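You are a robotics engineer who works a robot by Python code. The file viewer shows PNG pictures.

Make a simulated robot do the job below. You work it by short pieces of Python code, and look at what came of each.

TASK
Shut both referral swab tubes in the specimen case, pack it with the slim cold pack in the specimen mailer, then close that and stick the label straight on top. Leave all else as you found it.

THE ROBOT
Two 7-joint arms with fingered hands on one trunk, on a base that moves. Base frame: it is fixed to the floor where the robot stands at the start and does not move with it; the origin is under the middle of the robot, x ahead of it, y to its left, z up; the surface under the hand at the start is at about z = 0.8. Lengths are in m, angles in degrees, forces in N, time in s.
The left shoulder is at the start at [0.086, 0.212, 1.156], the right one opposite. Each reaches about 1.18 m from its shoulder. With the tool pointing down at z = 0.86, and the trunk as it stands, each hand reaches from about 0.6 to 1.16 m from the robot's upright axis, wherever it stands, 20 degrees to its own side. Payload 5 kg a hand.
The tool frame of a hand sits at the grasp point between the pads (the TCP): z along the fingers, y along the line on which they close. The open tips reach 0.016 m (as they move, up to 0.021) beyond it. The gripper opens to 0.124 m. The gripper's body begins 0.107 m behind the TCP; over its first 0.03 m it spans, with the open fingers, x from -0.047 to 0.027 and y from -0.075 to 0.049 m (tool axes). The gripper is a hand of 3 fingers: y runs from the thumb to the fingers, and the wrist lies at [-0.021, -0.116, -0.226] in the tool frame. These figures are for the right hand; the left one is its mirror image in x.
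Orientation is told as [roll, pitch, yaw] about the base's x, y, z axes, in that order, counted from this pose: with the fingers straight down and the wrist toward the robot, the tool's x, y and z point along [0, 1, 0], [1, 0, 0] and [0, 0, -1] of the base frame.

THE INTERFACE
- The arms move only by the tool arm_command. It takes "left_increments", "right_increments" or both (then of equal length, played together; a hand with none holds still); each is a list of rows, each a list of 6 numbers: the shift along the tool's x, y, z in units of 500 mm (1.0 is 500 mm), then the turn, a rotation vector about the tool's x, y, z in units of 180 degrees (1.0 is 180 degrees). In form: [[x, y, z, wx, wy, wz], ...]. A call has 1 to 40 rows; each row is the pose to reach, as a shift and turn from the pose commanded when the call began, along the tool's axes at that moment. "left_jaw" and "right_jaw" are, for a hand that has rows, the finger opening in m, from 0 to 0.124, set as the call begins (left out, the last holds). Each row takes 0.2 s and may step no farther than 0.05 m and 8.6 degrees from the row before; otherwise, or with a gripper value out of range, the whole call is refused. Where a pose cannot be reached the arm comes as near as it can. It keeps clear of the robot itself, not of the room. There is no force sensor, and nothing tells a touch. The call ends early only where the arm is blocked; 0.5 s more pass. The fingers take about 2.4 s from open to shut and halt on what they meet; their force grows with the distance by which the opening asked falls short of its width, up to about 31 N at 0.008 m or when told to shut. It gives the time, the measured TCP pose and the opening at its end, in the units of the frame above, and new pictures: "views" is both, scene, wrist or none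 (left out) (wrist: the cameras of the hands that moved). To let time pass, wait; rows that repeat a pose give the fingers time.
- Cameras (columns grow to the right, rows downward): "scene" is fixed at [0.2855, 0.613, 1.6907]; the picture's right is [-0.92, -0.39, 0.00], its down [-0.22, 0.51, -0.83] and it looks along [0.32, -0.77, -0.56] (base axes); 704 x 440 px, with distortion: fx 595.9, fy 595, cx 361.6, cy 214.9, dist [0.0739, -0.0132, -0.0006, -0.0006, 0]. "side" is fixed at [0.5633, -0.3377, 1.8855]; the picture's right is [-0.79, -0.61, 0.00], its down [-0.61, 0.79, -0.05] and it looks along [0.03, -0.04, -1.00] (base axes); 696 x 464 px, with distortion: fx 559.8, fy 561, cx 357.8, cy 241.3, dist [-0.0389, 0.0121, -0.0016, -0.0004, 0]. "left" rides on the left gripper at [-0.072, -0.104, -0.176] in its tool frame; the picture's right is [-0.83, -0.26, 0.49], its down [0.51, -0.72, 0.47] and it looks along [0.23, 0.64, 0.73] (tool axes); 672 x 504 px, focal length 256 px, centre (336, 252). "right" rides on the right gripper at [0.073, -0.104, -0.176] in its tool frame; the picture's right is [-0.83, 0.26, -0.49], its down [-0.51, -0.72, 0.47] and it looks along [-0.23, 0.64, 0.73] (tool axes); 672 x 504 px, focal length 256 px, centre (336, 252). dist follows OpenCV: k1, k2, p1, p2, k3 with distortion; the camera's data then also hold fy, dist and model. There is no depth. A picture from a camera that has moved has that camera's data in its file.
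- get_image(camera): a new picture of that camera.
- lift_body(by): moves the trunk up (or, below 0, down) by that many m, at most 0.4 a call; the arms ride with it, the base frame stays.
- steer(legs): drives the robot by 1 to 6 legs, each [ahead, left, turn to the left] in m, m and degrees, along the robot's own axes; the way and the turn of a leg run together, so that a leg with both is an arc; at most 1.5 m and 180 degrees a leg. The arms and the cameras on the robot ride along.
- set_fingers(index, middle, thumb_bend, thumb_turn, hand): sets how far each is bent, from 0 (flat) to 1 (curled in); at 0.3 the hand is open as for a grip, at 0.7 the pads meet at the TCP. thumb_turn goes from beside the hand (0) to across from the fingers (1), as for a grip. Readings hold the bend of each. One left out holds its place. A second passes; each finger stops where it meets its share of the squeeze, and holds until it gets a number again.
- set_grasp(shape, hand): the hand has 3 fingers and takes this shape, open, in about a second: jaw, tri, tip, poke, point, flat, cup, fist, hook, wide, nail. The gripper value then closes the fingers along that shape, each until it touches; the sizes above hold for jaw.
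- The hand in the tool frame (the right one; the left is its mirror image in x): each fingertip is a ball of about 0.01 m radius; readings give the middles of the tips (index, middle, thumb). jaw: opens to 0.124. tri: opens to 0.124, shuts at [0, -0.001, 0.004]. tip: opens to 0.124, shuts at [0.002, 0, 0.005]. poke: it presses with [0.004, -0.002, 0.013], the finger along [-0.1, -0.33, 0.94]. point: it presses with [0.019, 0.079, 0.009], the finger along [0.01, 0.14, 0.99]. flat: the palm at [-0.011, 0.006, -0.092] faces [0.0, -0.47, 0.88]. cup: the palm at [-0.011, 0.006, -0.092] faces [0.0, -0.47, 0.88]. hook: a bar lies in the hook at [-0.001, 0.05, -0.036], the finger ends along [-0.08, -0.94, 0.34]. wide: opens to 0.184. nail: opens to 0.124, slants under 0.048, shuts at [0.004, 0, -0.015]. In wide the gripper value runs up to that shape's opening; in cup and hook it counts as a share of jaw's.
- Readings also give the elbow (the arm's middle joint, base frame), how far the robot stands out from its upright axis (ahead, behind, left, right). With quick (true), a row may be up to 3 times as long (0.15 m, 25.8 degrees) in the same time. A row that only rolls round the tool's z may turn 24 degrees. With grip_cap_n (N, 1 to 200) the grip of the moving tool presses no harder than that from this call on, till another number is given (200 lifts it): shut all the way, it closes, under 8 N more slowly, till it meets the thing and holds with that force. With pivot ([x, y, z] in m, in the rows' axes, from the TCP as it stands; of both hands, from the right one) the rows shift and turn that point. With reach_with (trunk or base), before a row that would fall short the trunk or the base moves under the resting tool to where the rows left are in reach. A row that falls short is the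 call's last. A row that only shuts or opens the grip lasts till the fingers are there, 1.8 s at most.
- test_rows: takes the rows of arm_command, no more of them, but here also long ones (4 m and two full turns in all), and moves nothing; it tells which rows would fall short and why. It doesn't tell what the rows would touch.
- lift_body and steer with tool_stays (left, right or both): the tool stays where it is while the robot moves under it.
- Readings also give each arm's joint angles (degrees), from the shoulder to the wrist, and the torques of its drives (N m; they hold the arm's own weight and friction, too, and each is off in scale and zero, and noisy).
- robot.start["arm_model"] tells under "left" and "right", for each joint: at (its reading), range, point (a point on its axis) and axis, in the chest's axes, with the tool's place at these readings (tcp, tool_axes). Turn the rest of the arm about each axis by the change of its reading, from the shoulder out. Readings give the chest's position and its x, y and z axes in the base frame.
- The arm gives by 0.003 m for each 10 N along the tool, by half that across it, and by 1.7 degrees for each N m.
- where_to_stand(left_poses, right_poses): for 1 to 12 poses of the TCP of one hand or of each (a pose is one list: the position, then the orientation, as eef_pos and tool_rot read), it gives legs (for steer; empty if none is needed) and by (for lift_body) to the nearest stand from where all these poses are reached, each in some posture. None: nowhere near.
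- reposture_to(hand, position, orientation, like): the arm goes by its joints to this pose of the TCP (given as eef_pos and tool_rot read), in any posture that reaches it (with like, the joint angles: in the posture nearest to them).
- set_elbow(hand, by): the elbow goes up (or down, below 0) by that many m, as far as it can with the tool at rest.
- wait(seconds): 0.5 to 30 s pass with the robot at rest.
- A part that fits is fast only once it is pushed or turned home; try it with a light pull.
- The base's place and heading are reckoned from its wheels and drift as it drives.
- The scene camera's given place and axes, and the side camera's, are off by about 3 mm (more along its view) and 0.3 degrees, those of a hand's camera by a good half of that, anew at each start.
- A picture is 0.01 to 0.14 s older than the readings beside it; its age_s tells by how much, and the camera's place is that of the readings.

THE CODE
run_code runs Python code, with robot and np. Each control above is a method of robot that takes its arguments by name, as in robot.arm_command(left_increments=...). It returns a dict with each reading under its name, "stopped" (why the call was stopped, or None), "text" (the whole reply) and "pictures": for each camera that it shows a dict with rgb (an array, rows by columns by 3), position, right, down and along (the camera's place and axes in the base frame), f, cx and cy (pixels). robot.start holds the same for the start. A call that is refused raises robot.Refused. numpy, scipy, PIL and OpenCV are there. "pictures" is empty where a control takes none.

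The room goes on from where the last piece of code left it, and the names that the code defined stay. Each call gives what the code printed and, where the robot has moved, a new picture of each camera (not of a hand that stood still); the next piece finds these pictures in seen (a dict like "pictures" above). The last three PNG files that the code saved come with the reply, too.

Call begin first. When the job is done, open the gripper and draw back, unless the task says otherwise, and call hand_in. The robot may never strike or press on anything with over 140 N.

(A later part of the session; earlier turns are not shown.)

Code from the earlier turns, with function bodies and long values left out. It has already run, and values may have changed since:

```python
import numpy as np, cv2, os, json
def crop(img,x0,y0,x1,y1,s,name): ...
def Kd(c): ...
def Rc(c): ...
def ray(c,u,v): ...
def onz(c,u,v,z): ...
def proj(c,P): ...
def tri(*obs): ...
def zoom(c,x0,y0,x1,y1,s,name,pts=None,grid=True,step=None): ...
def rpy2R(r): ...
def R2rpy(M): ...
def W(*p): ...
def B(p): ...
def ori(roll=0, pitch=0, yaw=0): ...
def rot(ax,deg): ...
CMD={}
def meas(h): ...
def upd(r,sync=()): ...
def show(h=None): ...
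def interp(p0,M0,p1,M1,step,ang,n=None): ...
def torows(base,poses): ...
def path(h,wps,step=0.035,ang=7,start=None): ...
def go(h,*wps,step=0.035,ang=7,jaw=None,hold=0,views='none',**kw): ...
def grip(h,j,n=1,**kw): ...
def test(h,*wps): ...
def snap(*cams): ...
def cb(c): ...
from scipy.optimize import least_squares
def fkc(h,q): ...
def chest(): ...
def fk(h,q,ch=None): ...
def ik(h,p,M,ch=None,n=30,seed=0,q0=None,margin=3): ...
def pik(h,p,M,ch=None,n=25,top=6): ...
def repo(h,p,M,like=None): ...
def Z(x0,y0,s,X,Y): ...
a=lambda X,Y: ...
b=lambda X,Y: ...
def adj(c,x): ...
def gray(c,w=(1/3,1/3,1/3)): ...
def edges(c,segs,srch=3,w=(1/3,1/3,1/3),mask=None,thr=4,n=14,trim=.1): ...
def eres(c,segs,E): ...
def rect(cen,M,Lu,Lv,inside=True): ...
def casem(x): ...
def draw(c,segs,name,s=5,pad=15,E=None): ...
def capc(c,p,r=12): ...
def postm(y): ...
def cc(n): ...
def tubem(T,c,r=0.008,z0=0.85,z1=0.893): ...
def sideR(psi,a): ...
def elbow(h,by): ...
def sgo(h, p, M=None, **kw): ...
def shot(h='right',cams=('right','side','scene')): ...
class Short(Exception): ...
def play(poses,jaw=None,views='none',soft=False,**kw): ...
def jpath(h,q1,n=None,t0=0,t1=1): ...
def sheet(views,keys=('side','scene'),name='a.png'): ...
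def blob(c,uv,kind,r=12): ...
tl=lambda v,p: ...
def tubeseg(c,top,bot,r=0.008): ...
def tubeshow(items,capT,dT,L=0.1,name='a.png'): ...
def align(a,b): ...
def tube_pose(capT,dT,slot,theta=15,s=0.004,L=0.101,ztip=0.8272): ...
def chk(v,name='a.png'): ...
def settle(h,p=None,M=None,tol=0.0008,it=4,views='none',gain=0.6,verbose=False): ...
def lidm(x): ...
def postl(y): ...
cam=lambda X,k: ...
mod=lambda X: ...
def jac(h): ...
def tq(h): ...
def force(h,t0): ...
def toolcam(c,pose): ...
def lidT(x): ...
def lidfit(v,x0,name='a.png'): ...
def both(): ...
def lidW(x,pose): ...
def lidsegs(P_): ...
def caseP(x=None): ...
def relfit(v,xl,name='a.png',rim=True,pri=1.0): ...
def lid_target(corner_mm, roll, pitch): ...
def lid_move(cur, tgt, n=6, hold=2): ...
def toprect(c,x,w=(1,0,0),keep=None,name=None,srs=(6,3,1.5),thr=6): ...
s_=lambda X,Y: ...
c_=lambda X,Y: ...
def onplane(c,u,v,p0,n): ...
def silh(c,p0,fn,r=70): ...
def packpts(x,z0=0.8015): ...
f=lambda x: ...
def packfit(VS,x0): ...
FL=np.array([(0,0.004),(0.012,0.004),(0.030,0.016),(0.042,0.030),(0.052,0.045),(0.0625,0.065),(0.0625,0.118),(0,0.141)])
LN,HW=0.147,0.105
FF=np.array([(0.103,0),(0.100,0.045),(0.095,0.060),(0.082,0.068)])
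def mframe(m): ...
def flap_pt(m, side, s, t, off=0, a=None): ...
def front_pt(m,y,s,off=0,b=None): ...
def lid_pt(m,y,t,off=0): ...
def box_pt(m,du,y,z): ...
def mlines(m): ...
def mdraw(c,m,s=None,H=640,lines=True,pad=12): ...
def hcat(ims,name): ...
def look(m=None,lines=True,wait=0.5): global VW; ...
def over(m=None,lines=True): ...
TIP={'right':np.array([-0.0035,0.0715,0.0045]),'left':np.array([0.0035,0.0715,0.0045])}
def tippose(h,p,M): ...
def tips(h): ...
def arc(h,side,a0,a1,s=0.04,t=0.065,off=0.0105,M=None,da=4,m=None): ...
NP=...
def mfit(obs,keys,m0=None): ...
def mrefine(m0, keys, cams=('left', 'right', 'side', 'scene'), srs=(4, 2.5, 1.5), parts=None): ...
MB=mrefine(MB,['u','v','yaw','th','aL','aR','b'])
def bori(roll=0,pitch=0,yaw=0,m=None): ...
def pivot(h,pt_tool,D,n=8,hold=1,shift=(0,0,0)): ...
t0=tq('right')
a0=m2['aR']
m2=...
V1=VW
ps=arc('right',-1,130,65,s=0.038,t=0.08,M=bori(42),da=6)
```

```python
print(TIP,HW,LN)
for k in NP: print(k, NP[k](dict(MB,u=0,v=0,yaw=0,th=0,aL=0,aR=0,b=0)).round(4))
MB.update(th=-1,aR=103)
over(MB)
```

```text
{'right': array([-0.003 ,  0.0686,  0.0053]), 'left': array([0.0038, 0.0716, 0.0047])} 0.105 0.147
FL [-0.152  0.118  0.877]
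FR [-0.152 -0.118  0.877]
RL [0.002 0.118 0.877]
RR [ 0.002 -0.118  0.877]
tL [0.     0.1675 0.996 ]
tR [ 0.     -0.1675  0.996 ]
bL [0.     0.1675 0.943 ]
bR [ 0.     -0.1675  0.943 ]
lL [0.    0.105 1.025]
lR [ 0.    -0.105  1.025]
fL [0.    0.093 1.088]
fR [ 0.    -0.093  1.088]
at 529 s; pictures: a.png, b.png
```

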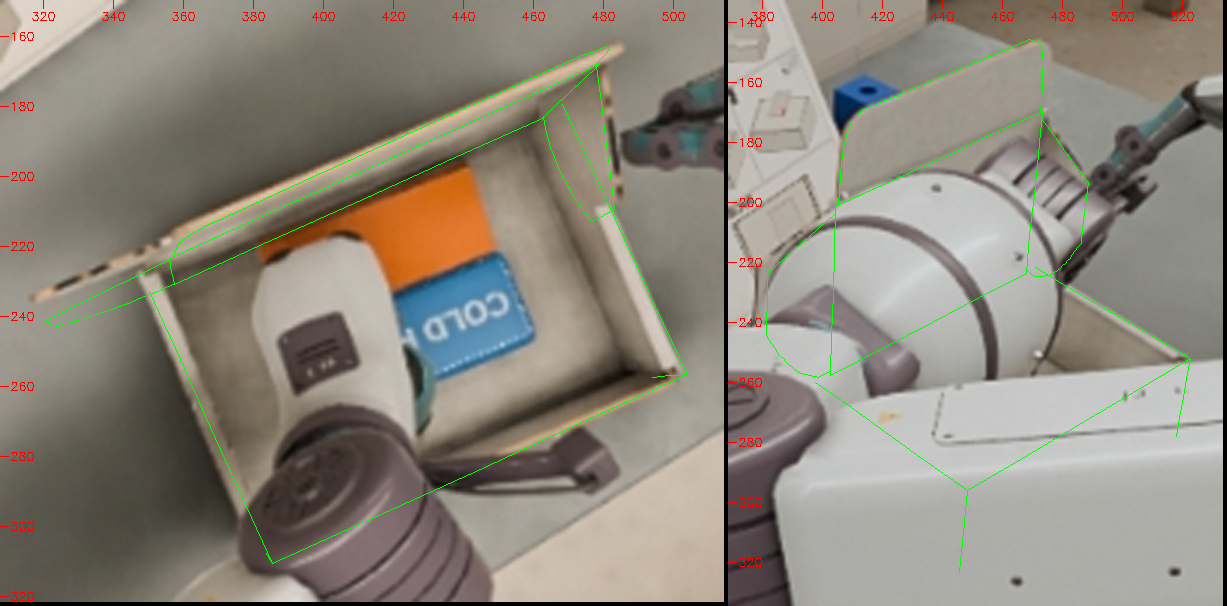

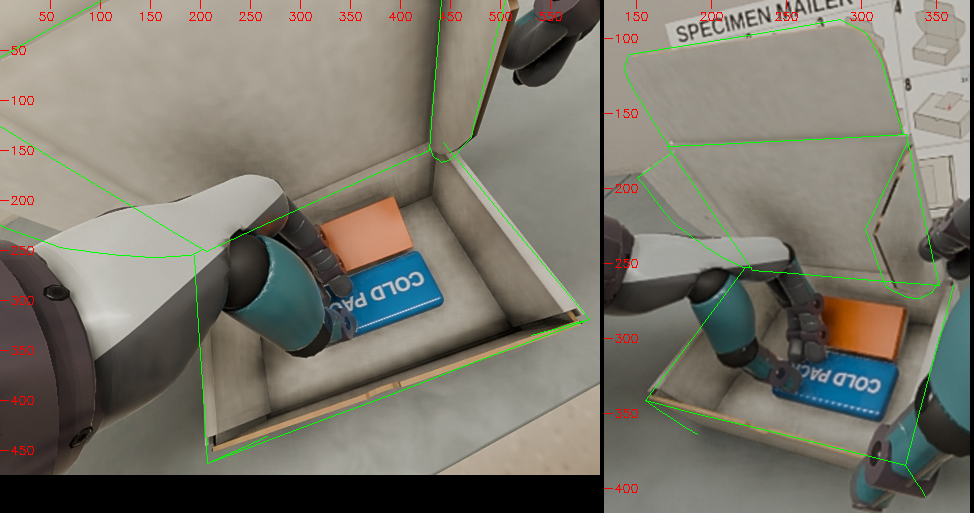

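```python
HW=0.1075
MB.update(th=-3,aR=103)
M=bori(18)
p0,M0c=CMD['right']
pa=p0+np.array([0,-0.03,0.03])
pb=tippose('right',flap_pt(MB,-1,0.042,0.185,0.03),bori(30))
pc=tippose('right',flap_pt(MB,-1,0.042,0.165,-0.036),M)
print(pa,pb[0],pc[0])
test('right',(pa,M0c),pb,pc)
go('right',(pa,M0c),pb,pc,hold=2)
show('right');look(MB)
```

```text
[ 0.5689 -0.3898  0.9896] [ 0.5714 -0.3555  1.0713] [ 0.5932 -0.2921  1.0505]
every row is in reach
right fingertips at the last pose, as now bent (base frame): [[0.516, -0.511, 1.049], [0.505, -0.531, 1.041], [0.385, -0.452, 1.048]]
right p [ 0.5921 -0.2951  1.0494] rpy [18.4 -0.2 -7.2] err [-1.2 -3.  -1.1] open 0.1179 q [89.6, 52.5, -67.4, 136.5, 45.9, -84.0, 91.6] elb [ 0.36 -0.79  1.16]
at 537 s; pictures: scene, right, side, a.png, b.png
```

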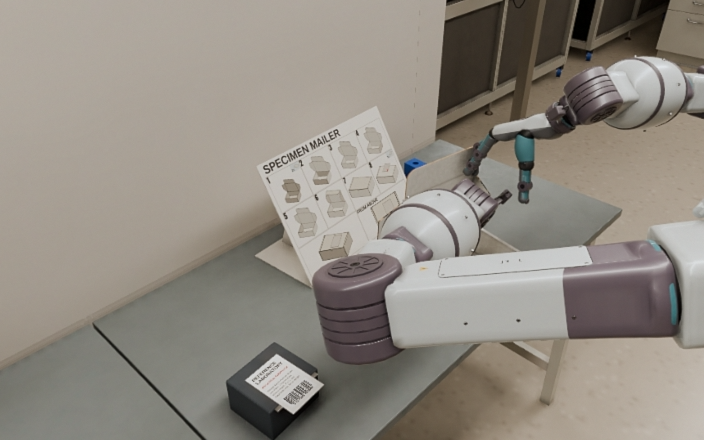

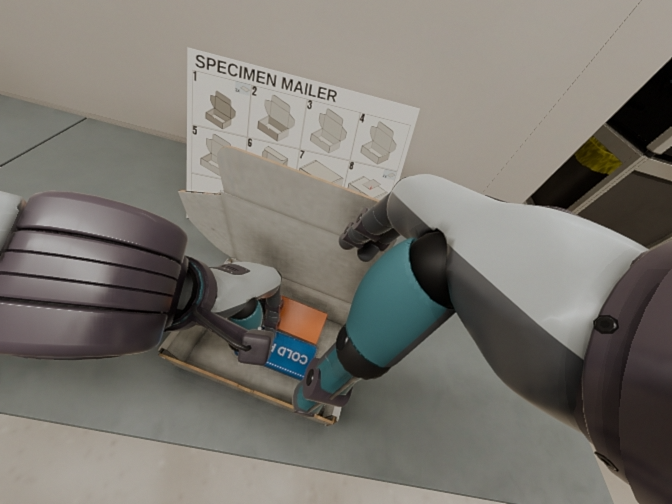

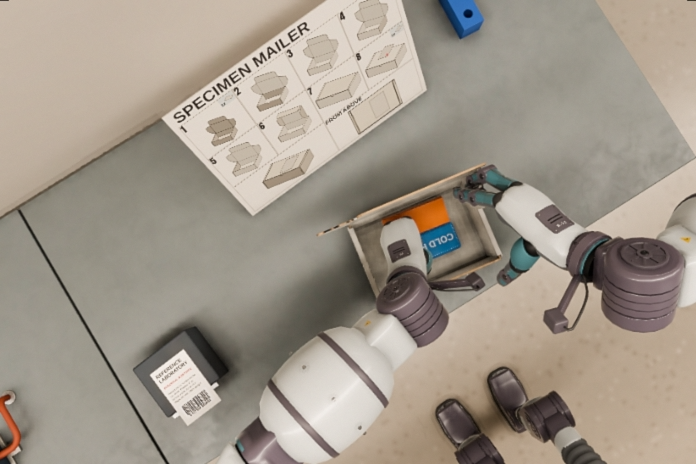

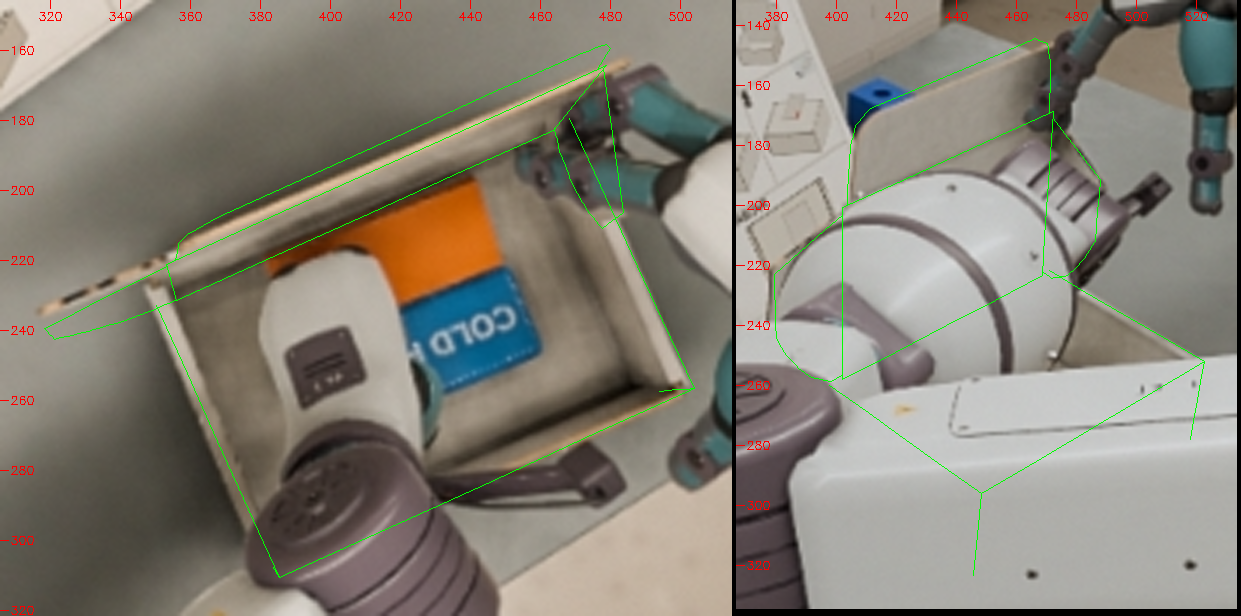

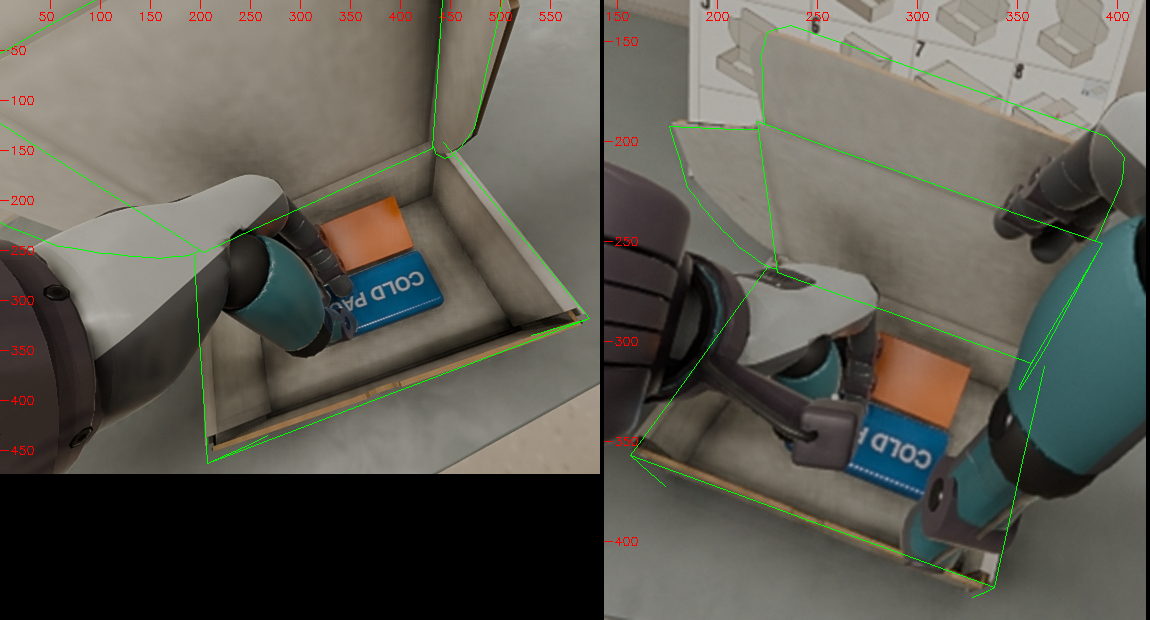

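```python
M=bori(15)
t0=tq('right')
go('right',tippose('right',flap_pt(MB,-1,0.05,0.165,-0.04),M),tippose('right',flap_pt(MB,-1,0.05,0.103,-0.04),M),step=0.02,hold=1)
print(force('right',t0)); t0=tq('right')
ps=arc('right',-1,110,62,s=0.047,t=0.103,off=-0.022,M=M)
play({'right':ps+[ps[-1]]*2}); print(force('right',t0))
look(dict(MB,aR=62))
```

```text
[ 2.5705  0.922  -1.9353]
[-0.4851  1.0505  1.7106]
at 546 s; pictures: scene, right, side, a.png, b.png
```

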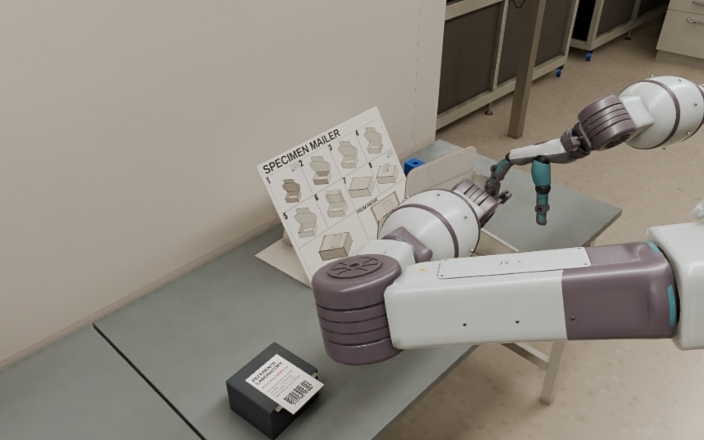

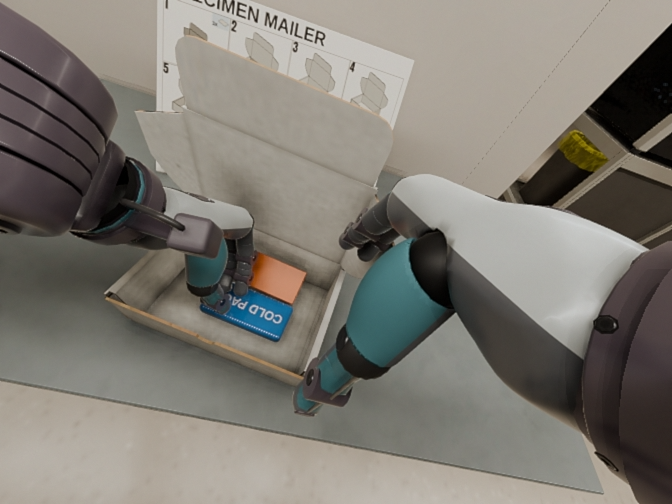

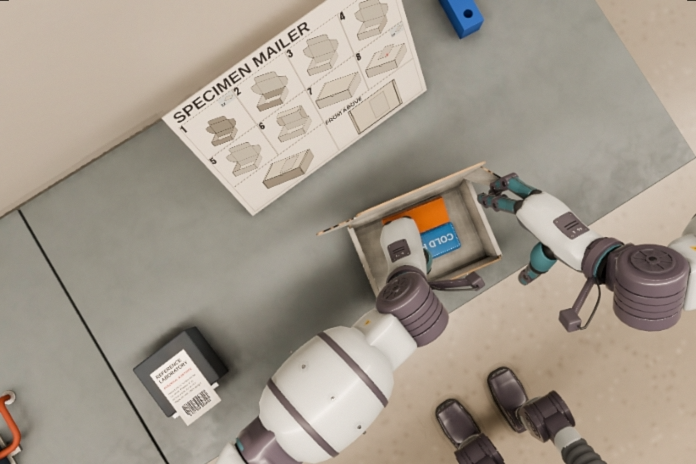

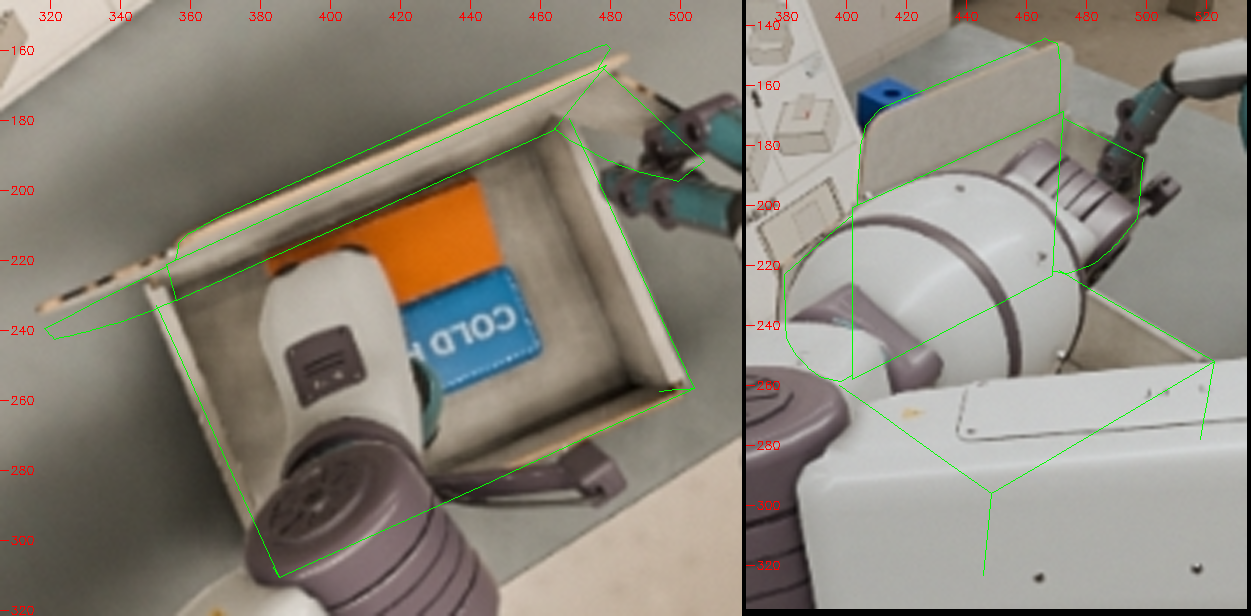

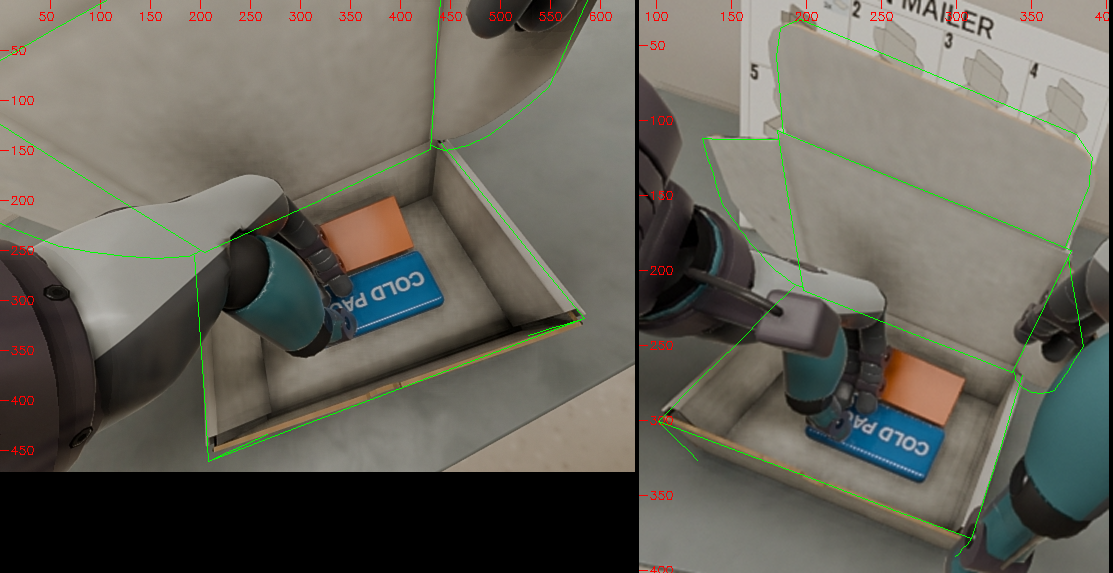

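```python
ps=arc('right',-1,62,100,s=0.05,t=0.103,off=-0.03,M=M)
play({'right':ps})
go('right',tippose('right',flap_pt(MB,-1,0.055,0.175,-0.035,100),M),(np.array([0.56,-0.40,1.06]),bori(25)),hold=1)
MB['aR']=75
look(MB)
```

```text
at 554 s; pictures: scene, right, side, a.png, b.png
```

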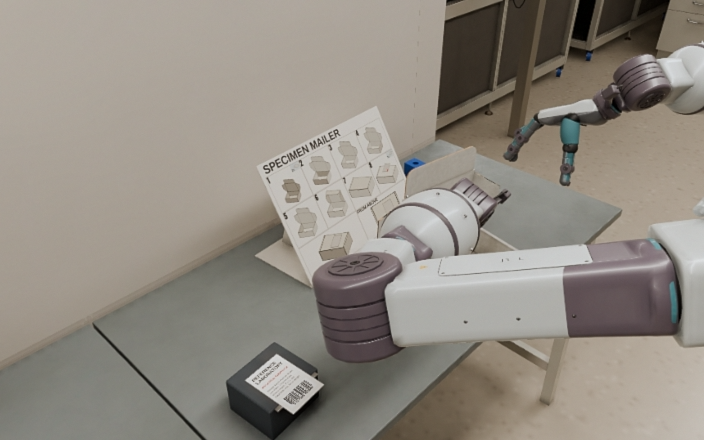

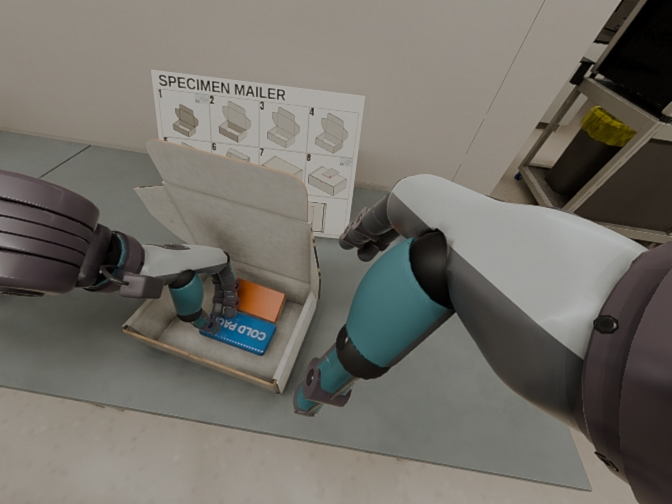

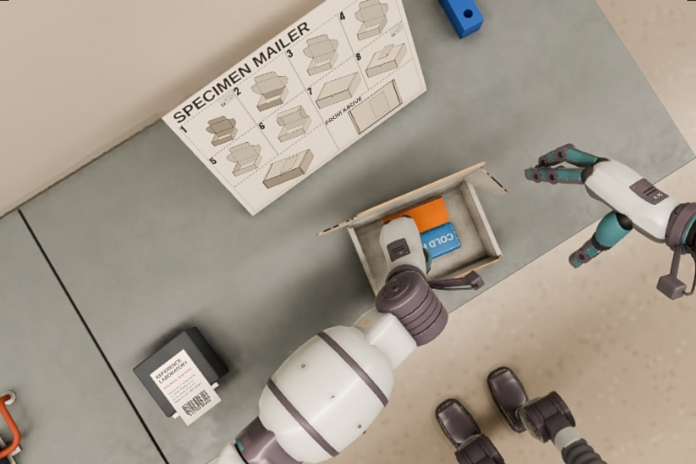

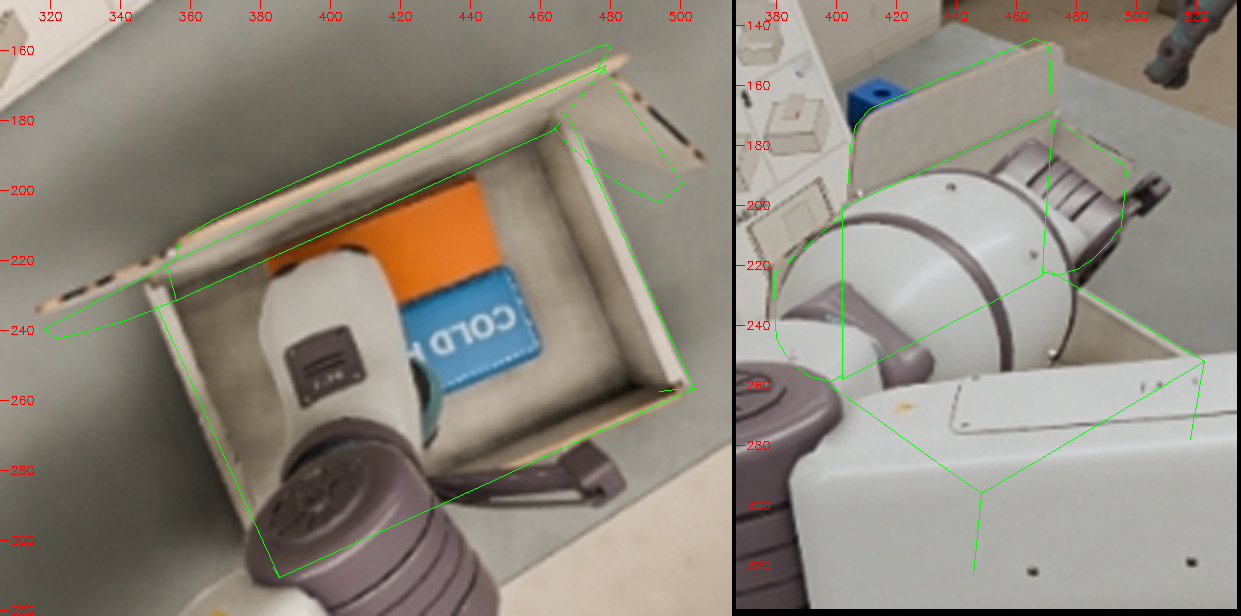

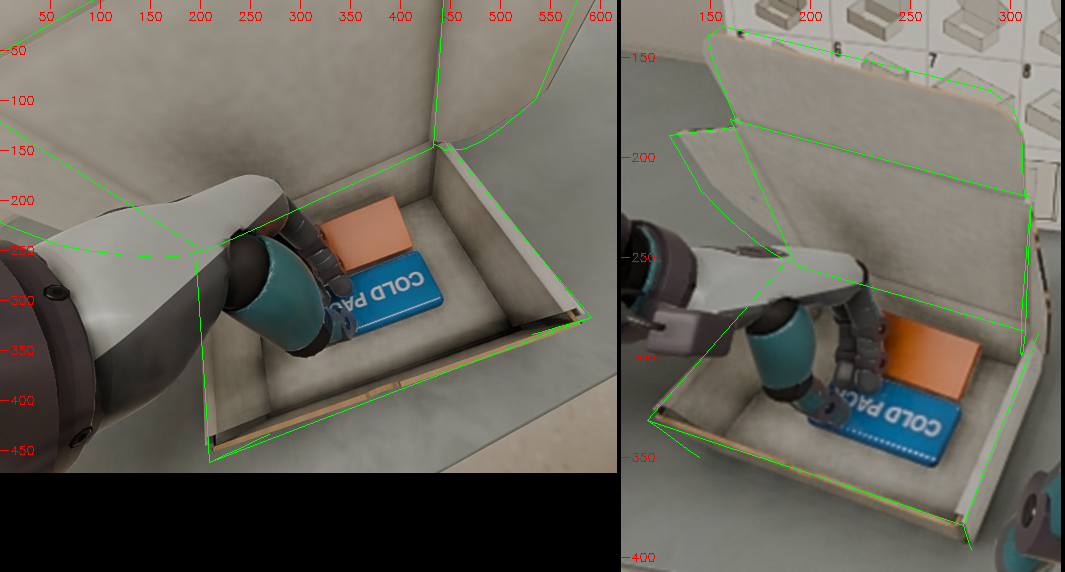

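```python
p0,M0c=CMD['left']
go('left',(p0+[0,0,0.016],M0c),step=0.008,hold=1)
go('left',(p0+[0.0,0,0.05],bori(-12,6)),(p0+[-0.005,0.0,0.12],bori(-15,0)),(np.array([0.585,-0.12,1.02]),bori(-25)),(np.array([0.60,0.03,1.04]),bori(-30)),step=0.025,hold=1)
show('left')
MB['aR']=67
look(MB)
```

```text
left p [0.6012 0.0303 1.0403] rpy [-29.8   0.2  -7.3] err [1.2 0.3 0.3] open 0.012 q [104.8, 81.5, -88.1, 126.3, 80.5, -39.6, 50.0] elb [0.16 0.46 1.26]
at 565 s; pictures: scene, left, side, a.png, b.png
```

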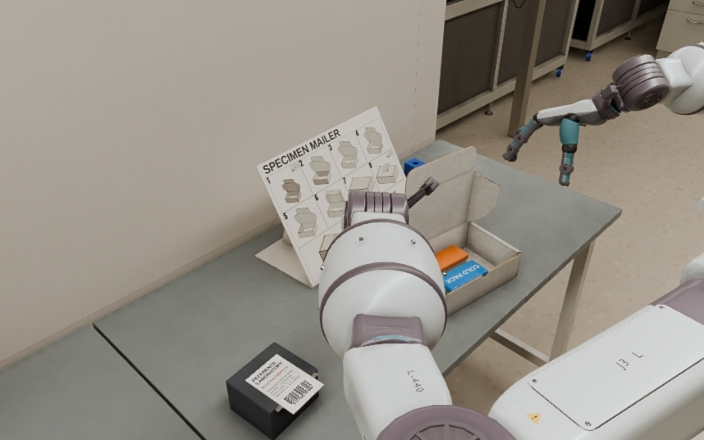

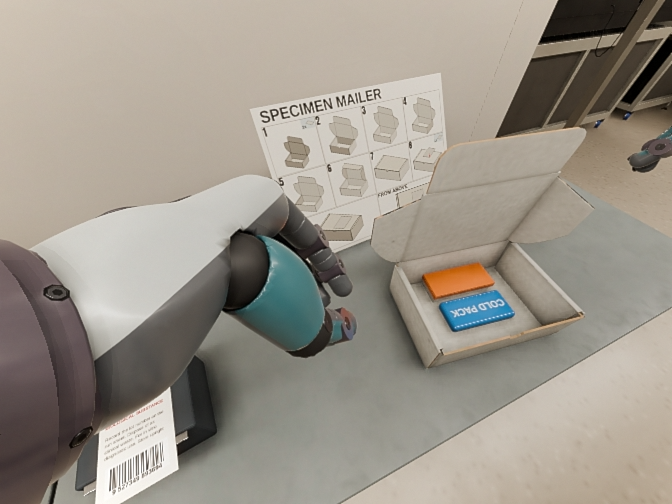

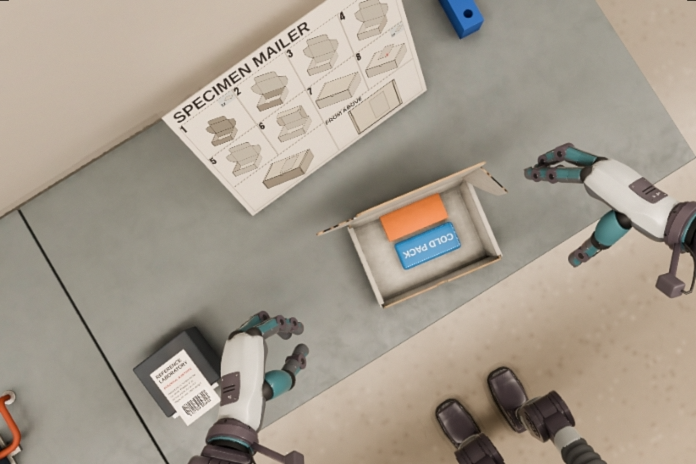

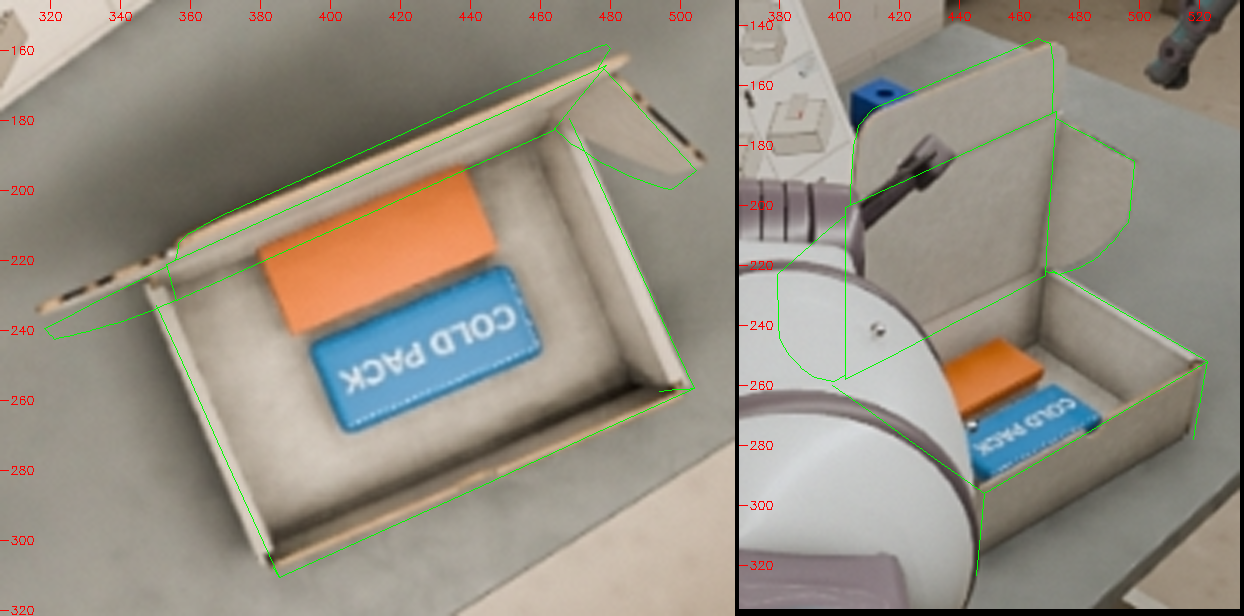

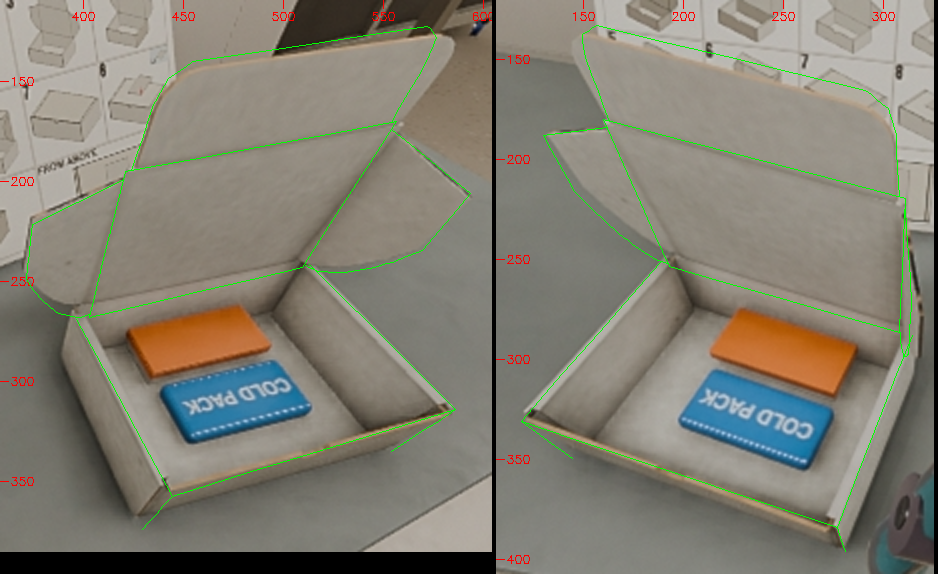

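```python
hcat([zoom(VW['left'],360,115,610,380,3.5,None),zoom(VW['right'],115,125,335,400,3.5,None)],'a.png')
hcat([zoom(VW['side'],305,150,520,320,5.5,None),zoom(VW['side'],190,60,430,200,3,None)],'b.png')
```

```text
at 565 s; pictures: a.png, b.png
```

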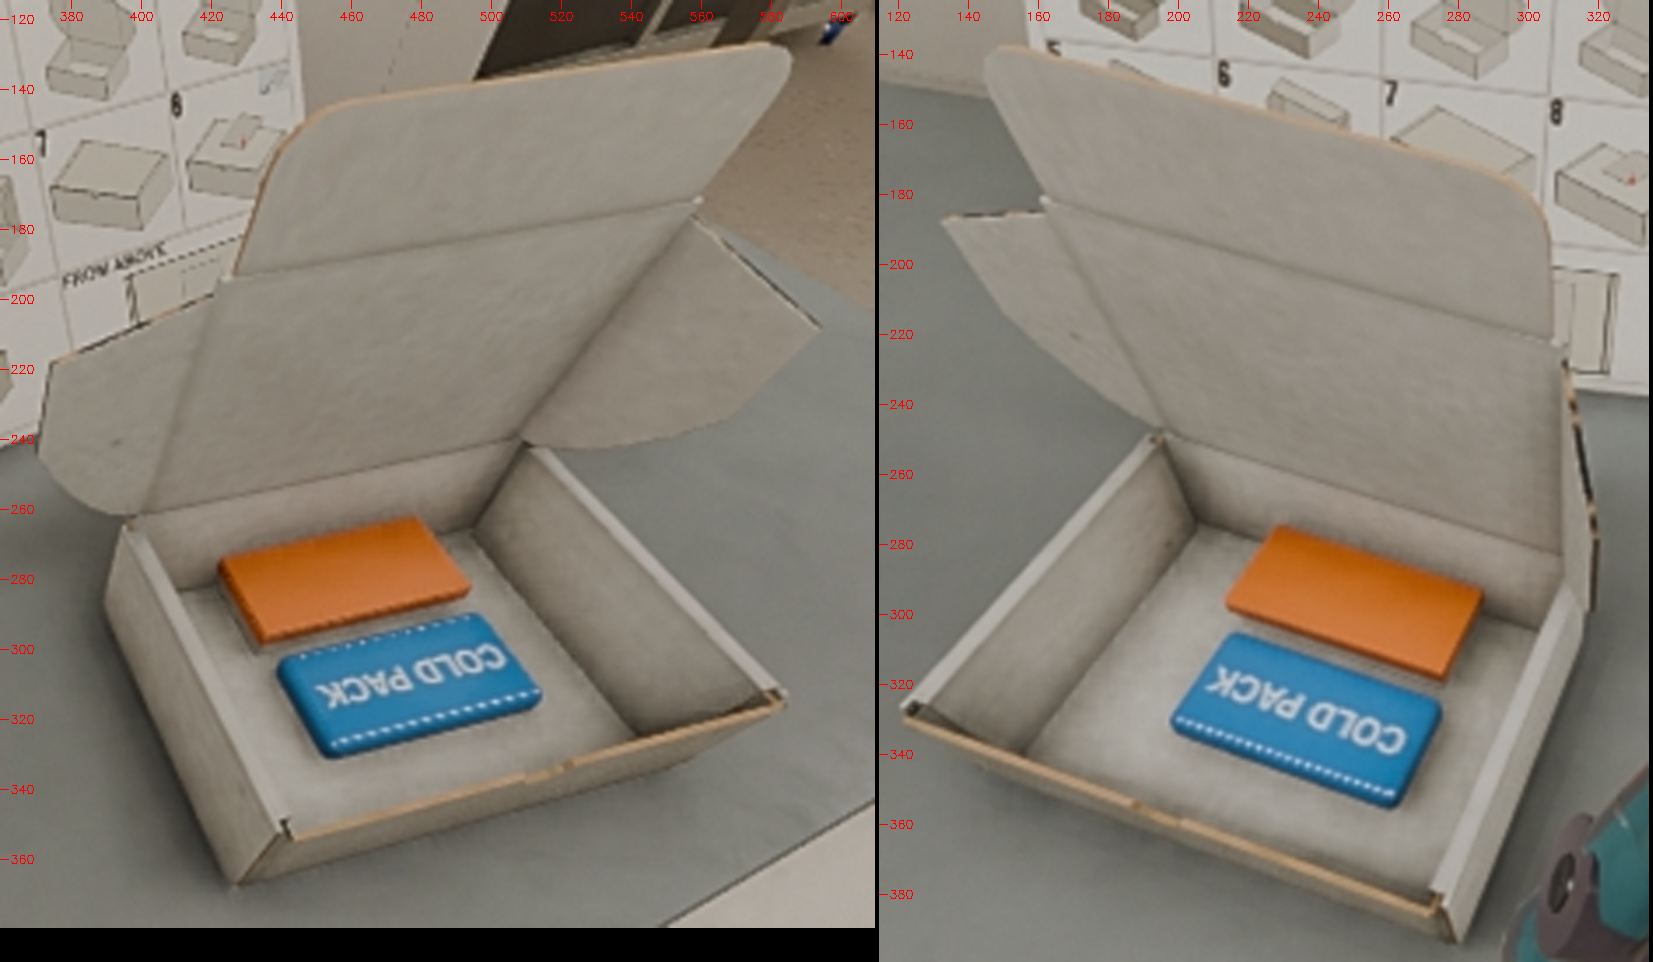

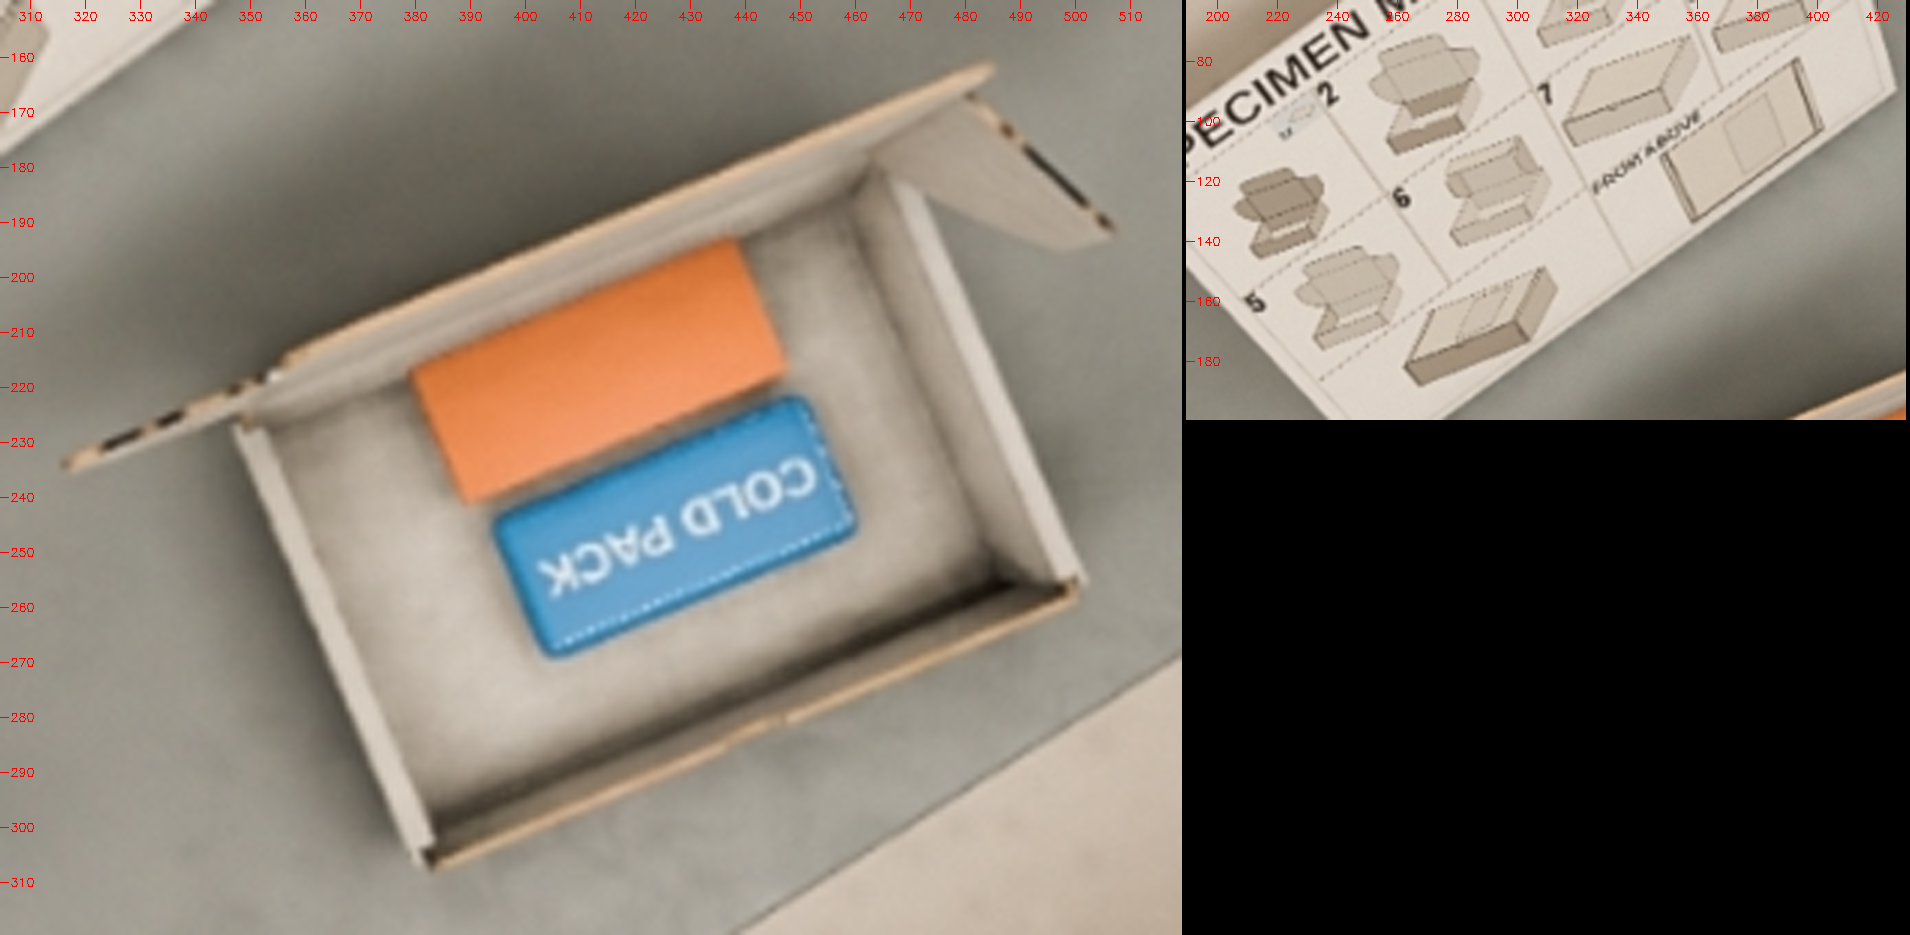

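```python
L=lambda X,Y:(VW['left'],*Z(360,115,3.5,X,Y)); R=lambda X,Y:(VW['right'],*Z(115,125,3.5,X-879,Y)); S=lambda X,Y:(VW['side'],*Z(305,150,5.5,X,Y))
def T3(*obs):
    f=lambda p:np.concatenate([proj(c,p)[0]-[u,v] for c,u,v in obs])
    s=least_squares(f,[0.65,-0.2,0.9]);return s.x,s.fun
def loc(p,m=None):
    o,_,_,_,Mz=mframe(m or MB);return Mz.T@(p-o)+[0,0,0.878]
P={}
for n,obs in dict(lL=[L(226,281),R(1046,201),S(272,377)],lR=[L(695,201),R(1561,345),S(968,95)],tL=[L(50,363),R(941,220),S(63,466)],tR=[L(821,327),S(1114,233)],
   hL=[L(146,513),R(1168,434)],hR=[L(521,440),R(1562,556)],FL=[L(276,829),R(900,706),S(420,867)],FR=[L(788,691),R(1458,900),S(1088,579)],
   c1=[L(218,556),R(1277,524),S(410,372)],c2=[L(419,517),R(1484,590),S(735,236)],c3=[L(471,588),R(1446,674),S(790,372)],c4=[L(262,637),R(1226,600),S(466,506)],
   wL=[L(292,836),R(903,716),S(430,868)],wR=[L(780,707),R(1438,914),S(1078,594)]).items():
    p,e=T3(*obs);P[n]=p;print(n,p,loc(p),e.round(1))
```

```text
lL [ 0.7146 -0.1403  1.0243] [0.0087 0.1041 1.0243] [-0.8  0.1  1.  -1.   0.9  1.5]
lR [ 0.6828 -0.3492  1.0238] [ 0.0033 -0.1071  1.0238] [ 0.5  0.6  0.6 -0.5 -0.9  0.3]
tL [ 0.7264 -0.0756  0.9958] [0.0122 0.1697 0.9958] [-0.6  0.6  1.3 -1.6  0.8  1.7]
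tR [ 0.6263 -0.3742  0.9935] [-0.0497 -0.139   0.9935] [-0.2 -0.1  0.2  0.2]
hL [ 0.7178 -0.1388  0.8818] [0.0116 0.1059 0.8818] [ 0.2  0.7  0.2 -0.8]
hR [ 0.6852 -0.3501  0.8807] [ 0.0057 -0.1077  0.8807] [-0. -0. -0.  0.]
FL [ 0.5657 -0.1031  0.8772] [-0.1438  0.1223  0.8772] [ 0.2  1.1  0.4 -1.4  0.4  0.3]
FR [ 0.5311 -0.3424  0.8758] [-0.1481 -0.1194  0.8758] [-0.4  0.1 -0.6 -0.1  1.1 -0.5]
c1 [ 0.7083 -0.1886  0.831 ] [0.0084 0.0554 0.831 ] [-0.1  0.8  0.5 -1.1  0.3  0.4]
c2 [ 0.6888 -0.3089  0.8311] [ 0.0042 -0.0664  0.8311] [-0.5  0.   0.5 -0.5  0.5  0.8]
c3 [ 0.6402 -0.3017  0.8285] [-0.045  -0.0653  0.8285] [-0.2  0.5 -0.1 -0.5  0.5 -0. ]
c4 [ 0.659  -0.1814  0.8282] [-0.0414  0.0563  0.8282] [-0.3  0.3  0.2 -0.5  0.5  0.3]
wL [ 0.562  -0.1067  0.8769] [-0.147   0.1183  0.8769] [-0.5  0.7  0.4 -1.3  1.4  0.8]
wR [ 0.527  -0.3365  0.8716] [-0.1529 -0.1141  0.8716] [-0.1  0.5  0.1 -0.8  0.8  0.4]
at 565 s; pictures: none, as the robot has not moved
```

```python
HW=0.106;LN=0.146
MB.update(u=0.701,v=-0.2445,yaw=-8.4,th=1,aL=0,aR=59,b=3)
def mlines(m):
    Ls=[[flap_pt(m,sd,s,t) for s,t in FL] for sd in(1,-1)]
    Ls.append([front_pt(m,y,s) for y,s in FF]+[front_pt(m,-y,s) for y,s in FF[::-1]])
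    Ls.append([lid_pt(m,HW,0),lid_pt(m,HW,LN),lid_pt(m,-HW,LN),lid_pt(m,-HW,0),lid_pt(m,HW,0)])
    Ls.append([box_pt(m,0.002,.121,.877),box_pt(m,-.1545,.121,.877),box_pt(m,-.1545,-.121,.877),box_pt(m,0.002,-.121,.877)])
    Ls+=[[box_pt(m,-.1545,y,.877),box_pt(m,-.1545,y,.8015)] for y in(.121,-.121)]
    return Ls
NP.update(FL=lambda m:box_pt(m,-.1545,.121,.877),FR=lambda m:box_pt(m,-.1545,-.121,.877),RL=lambda m:box_pt(m,.002,.121,.877),RR=lambda m:box_pt(m,.002,-.121,.877))
print(FL,FF)
M=bori(12)
w=[(box_pt(MB,-0.105,-0.06,1.06),bori(15)),(box_pt(MB,-0.085,-0.025,0.99),M),(box_pt(MB,-0.078,-0.02,0.90),M),(box_pt(MB,-0.074,-0.02,0.865),M)]
test('right',*w)
go('right',*w[:2],jaw=0.03,hold=3)
go('right',*w[2:],step=0.02,hold=2)
show('right');print(np.array([loc(t) for t in tips('right')]))
look(MB)
```

```text
[[0.     0.004 ]
 [0.012  0.004 ]
 [0.03   0.016 ]
 [0.042  0.03  ]
 [0.052  0.045 ]
 [0.0625 0.065 ]
 [0.0625 0.118 ]
 [0.     0.141 ]] [[0.103 0.   ]
 [0.1   0.045]
 [0.095 0.06 ]
 [0.082 0.068]]
every row is in reach
right fingertips at the last pose, as now bent (base frame): [[0.558, -0.487, 0.862], [0.547, -0.508, 0.856], [0.429, -0.425, 0.863]]
right p [ 0.6239 -0.253   0.8645] rpy [12.3  0.3 -8.4] err [-1.   0.5 -0.5] open 0.0301 q [80.4, 42.8, -79.7, 124.2, 26.2, -80.6, 93.4] elb [ 0.39 -0.73  1.08]
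[[-0.0514 -0.0094  0.8613]
 [-0.0505 -0.0344  0.8557]
 [-0.1012 -0.0184  0.8608]]
at 573 s; pictures: scene, right, side, a.png, b.png
```

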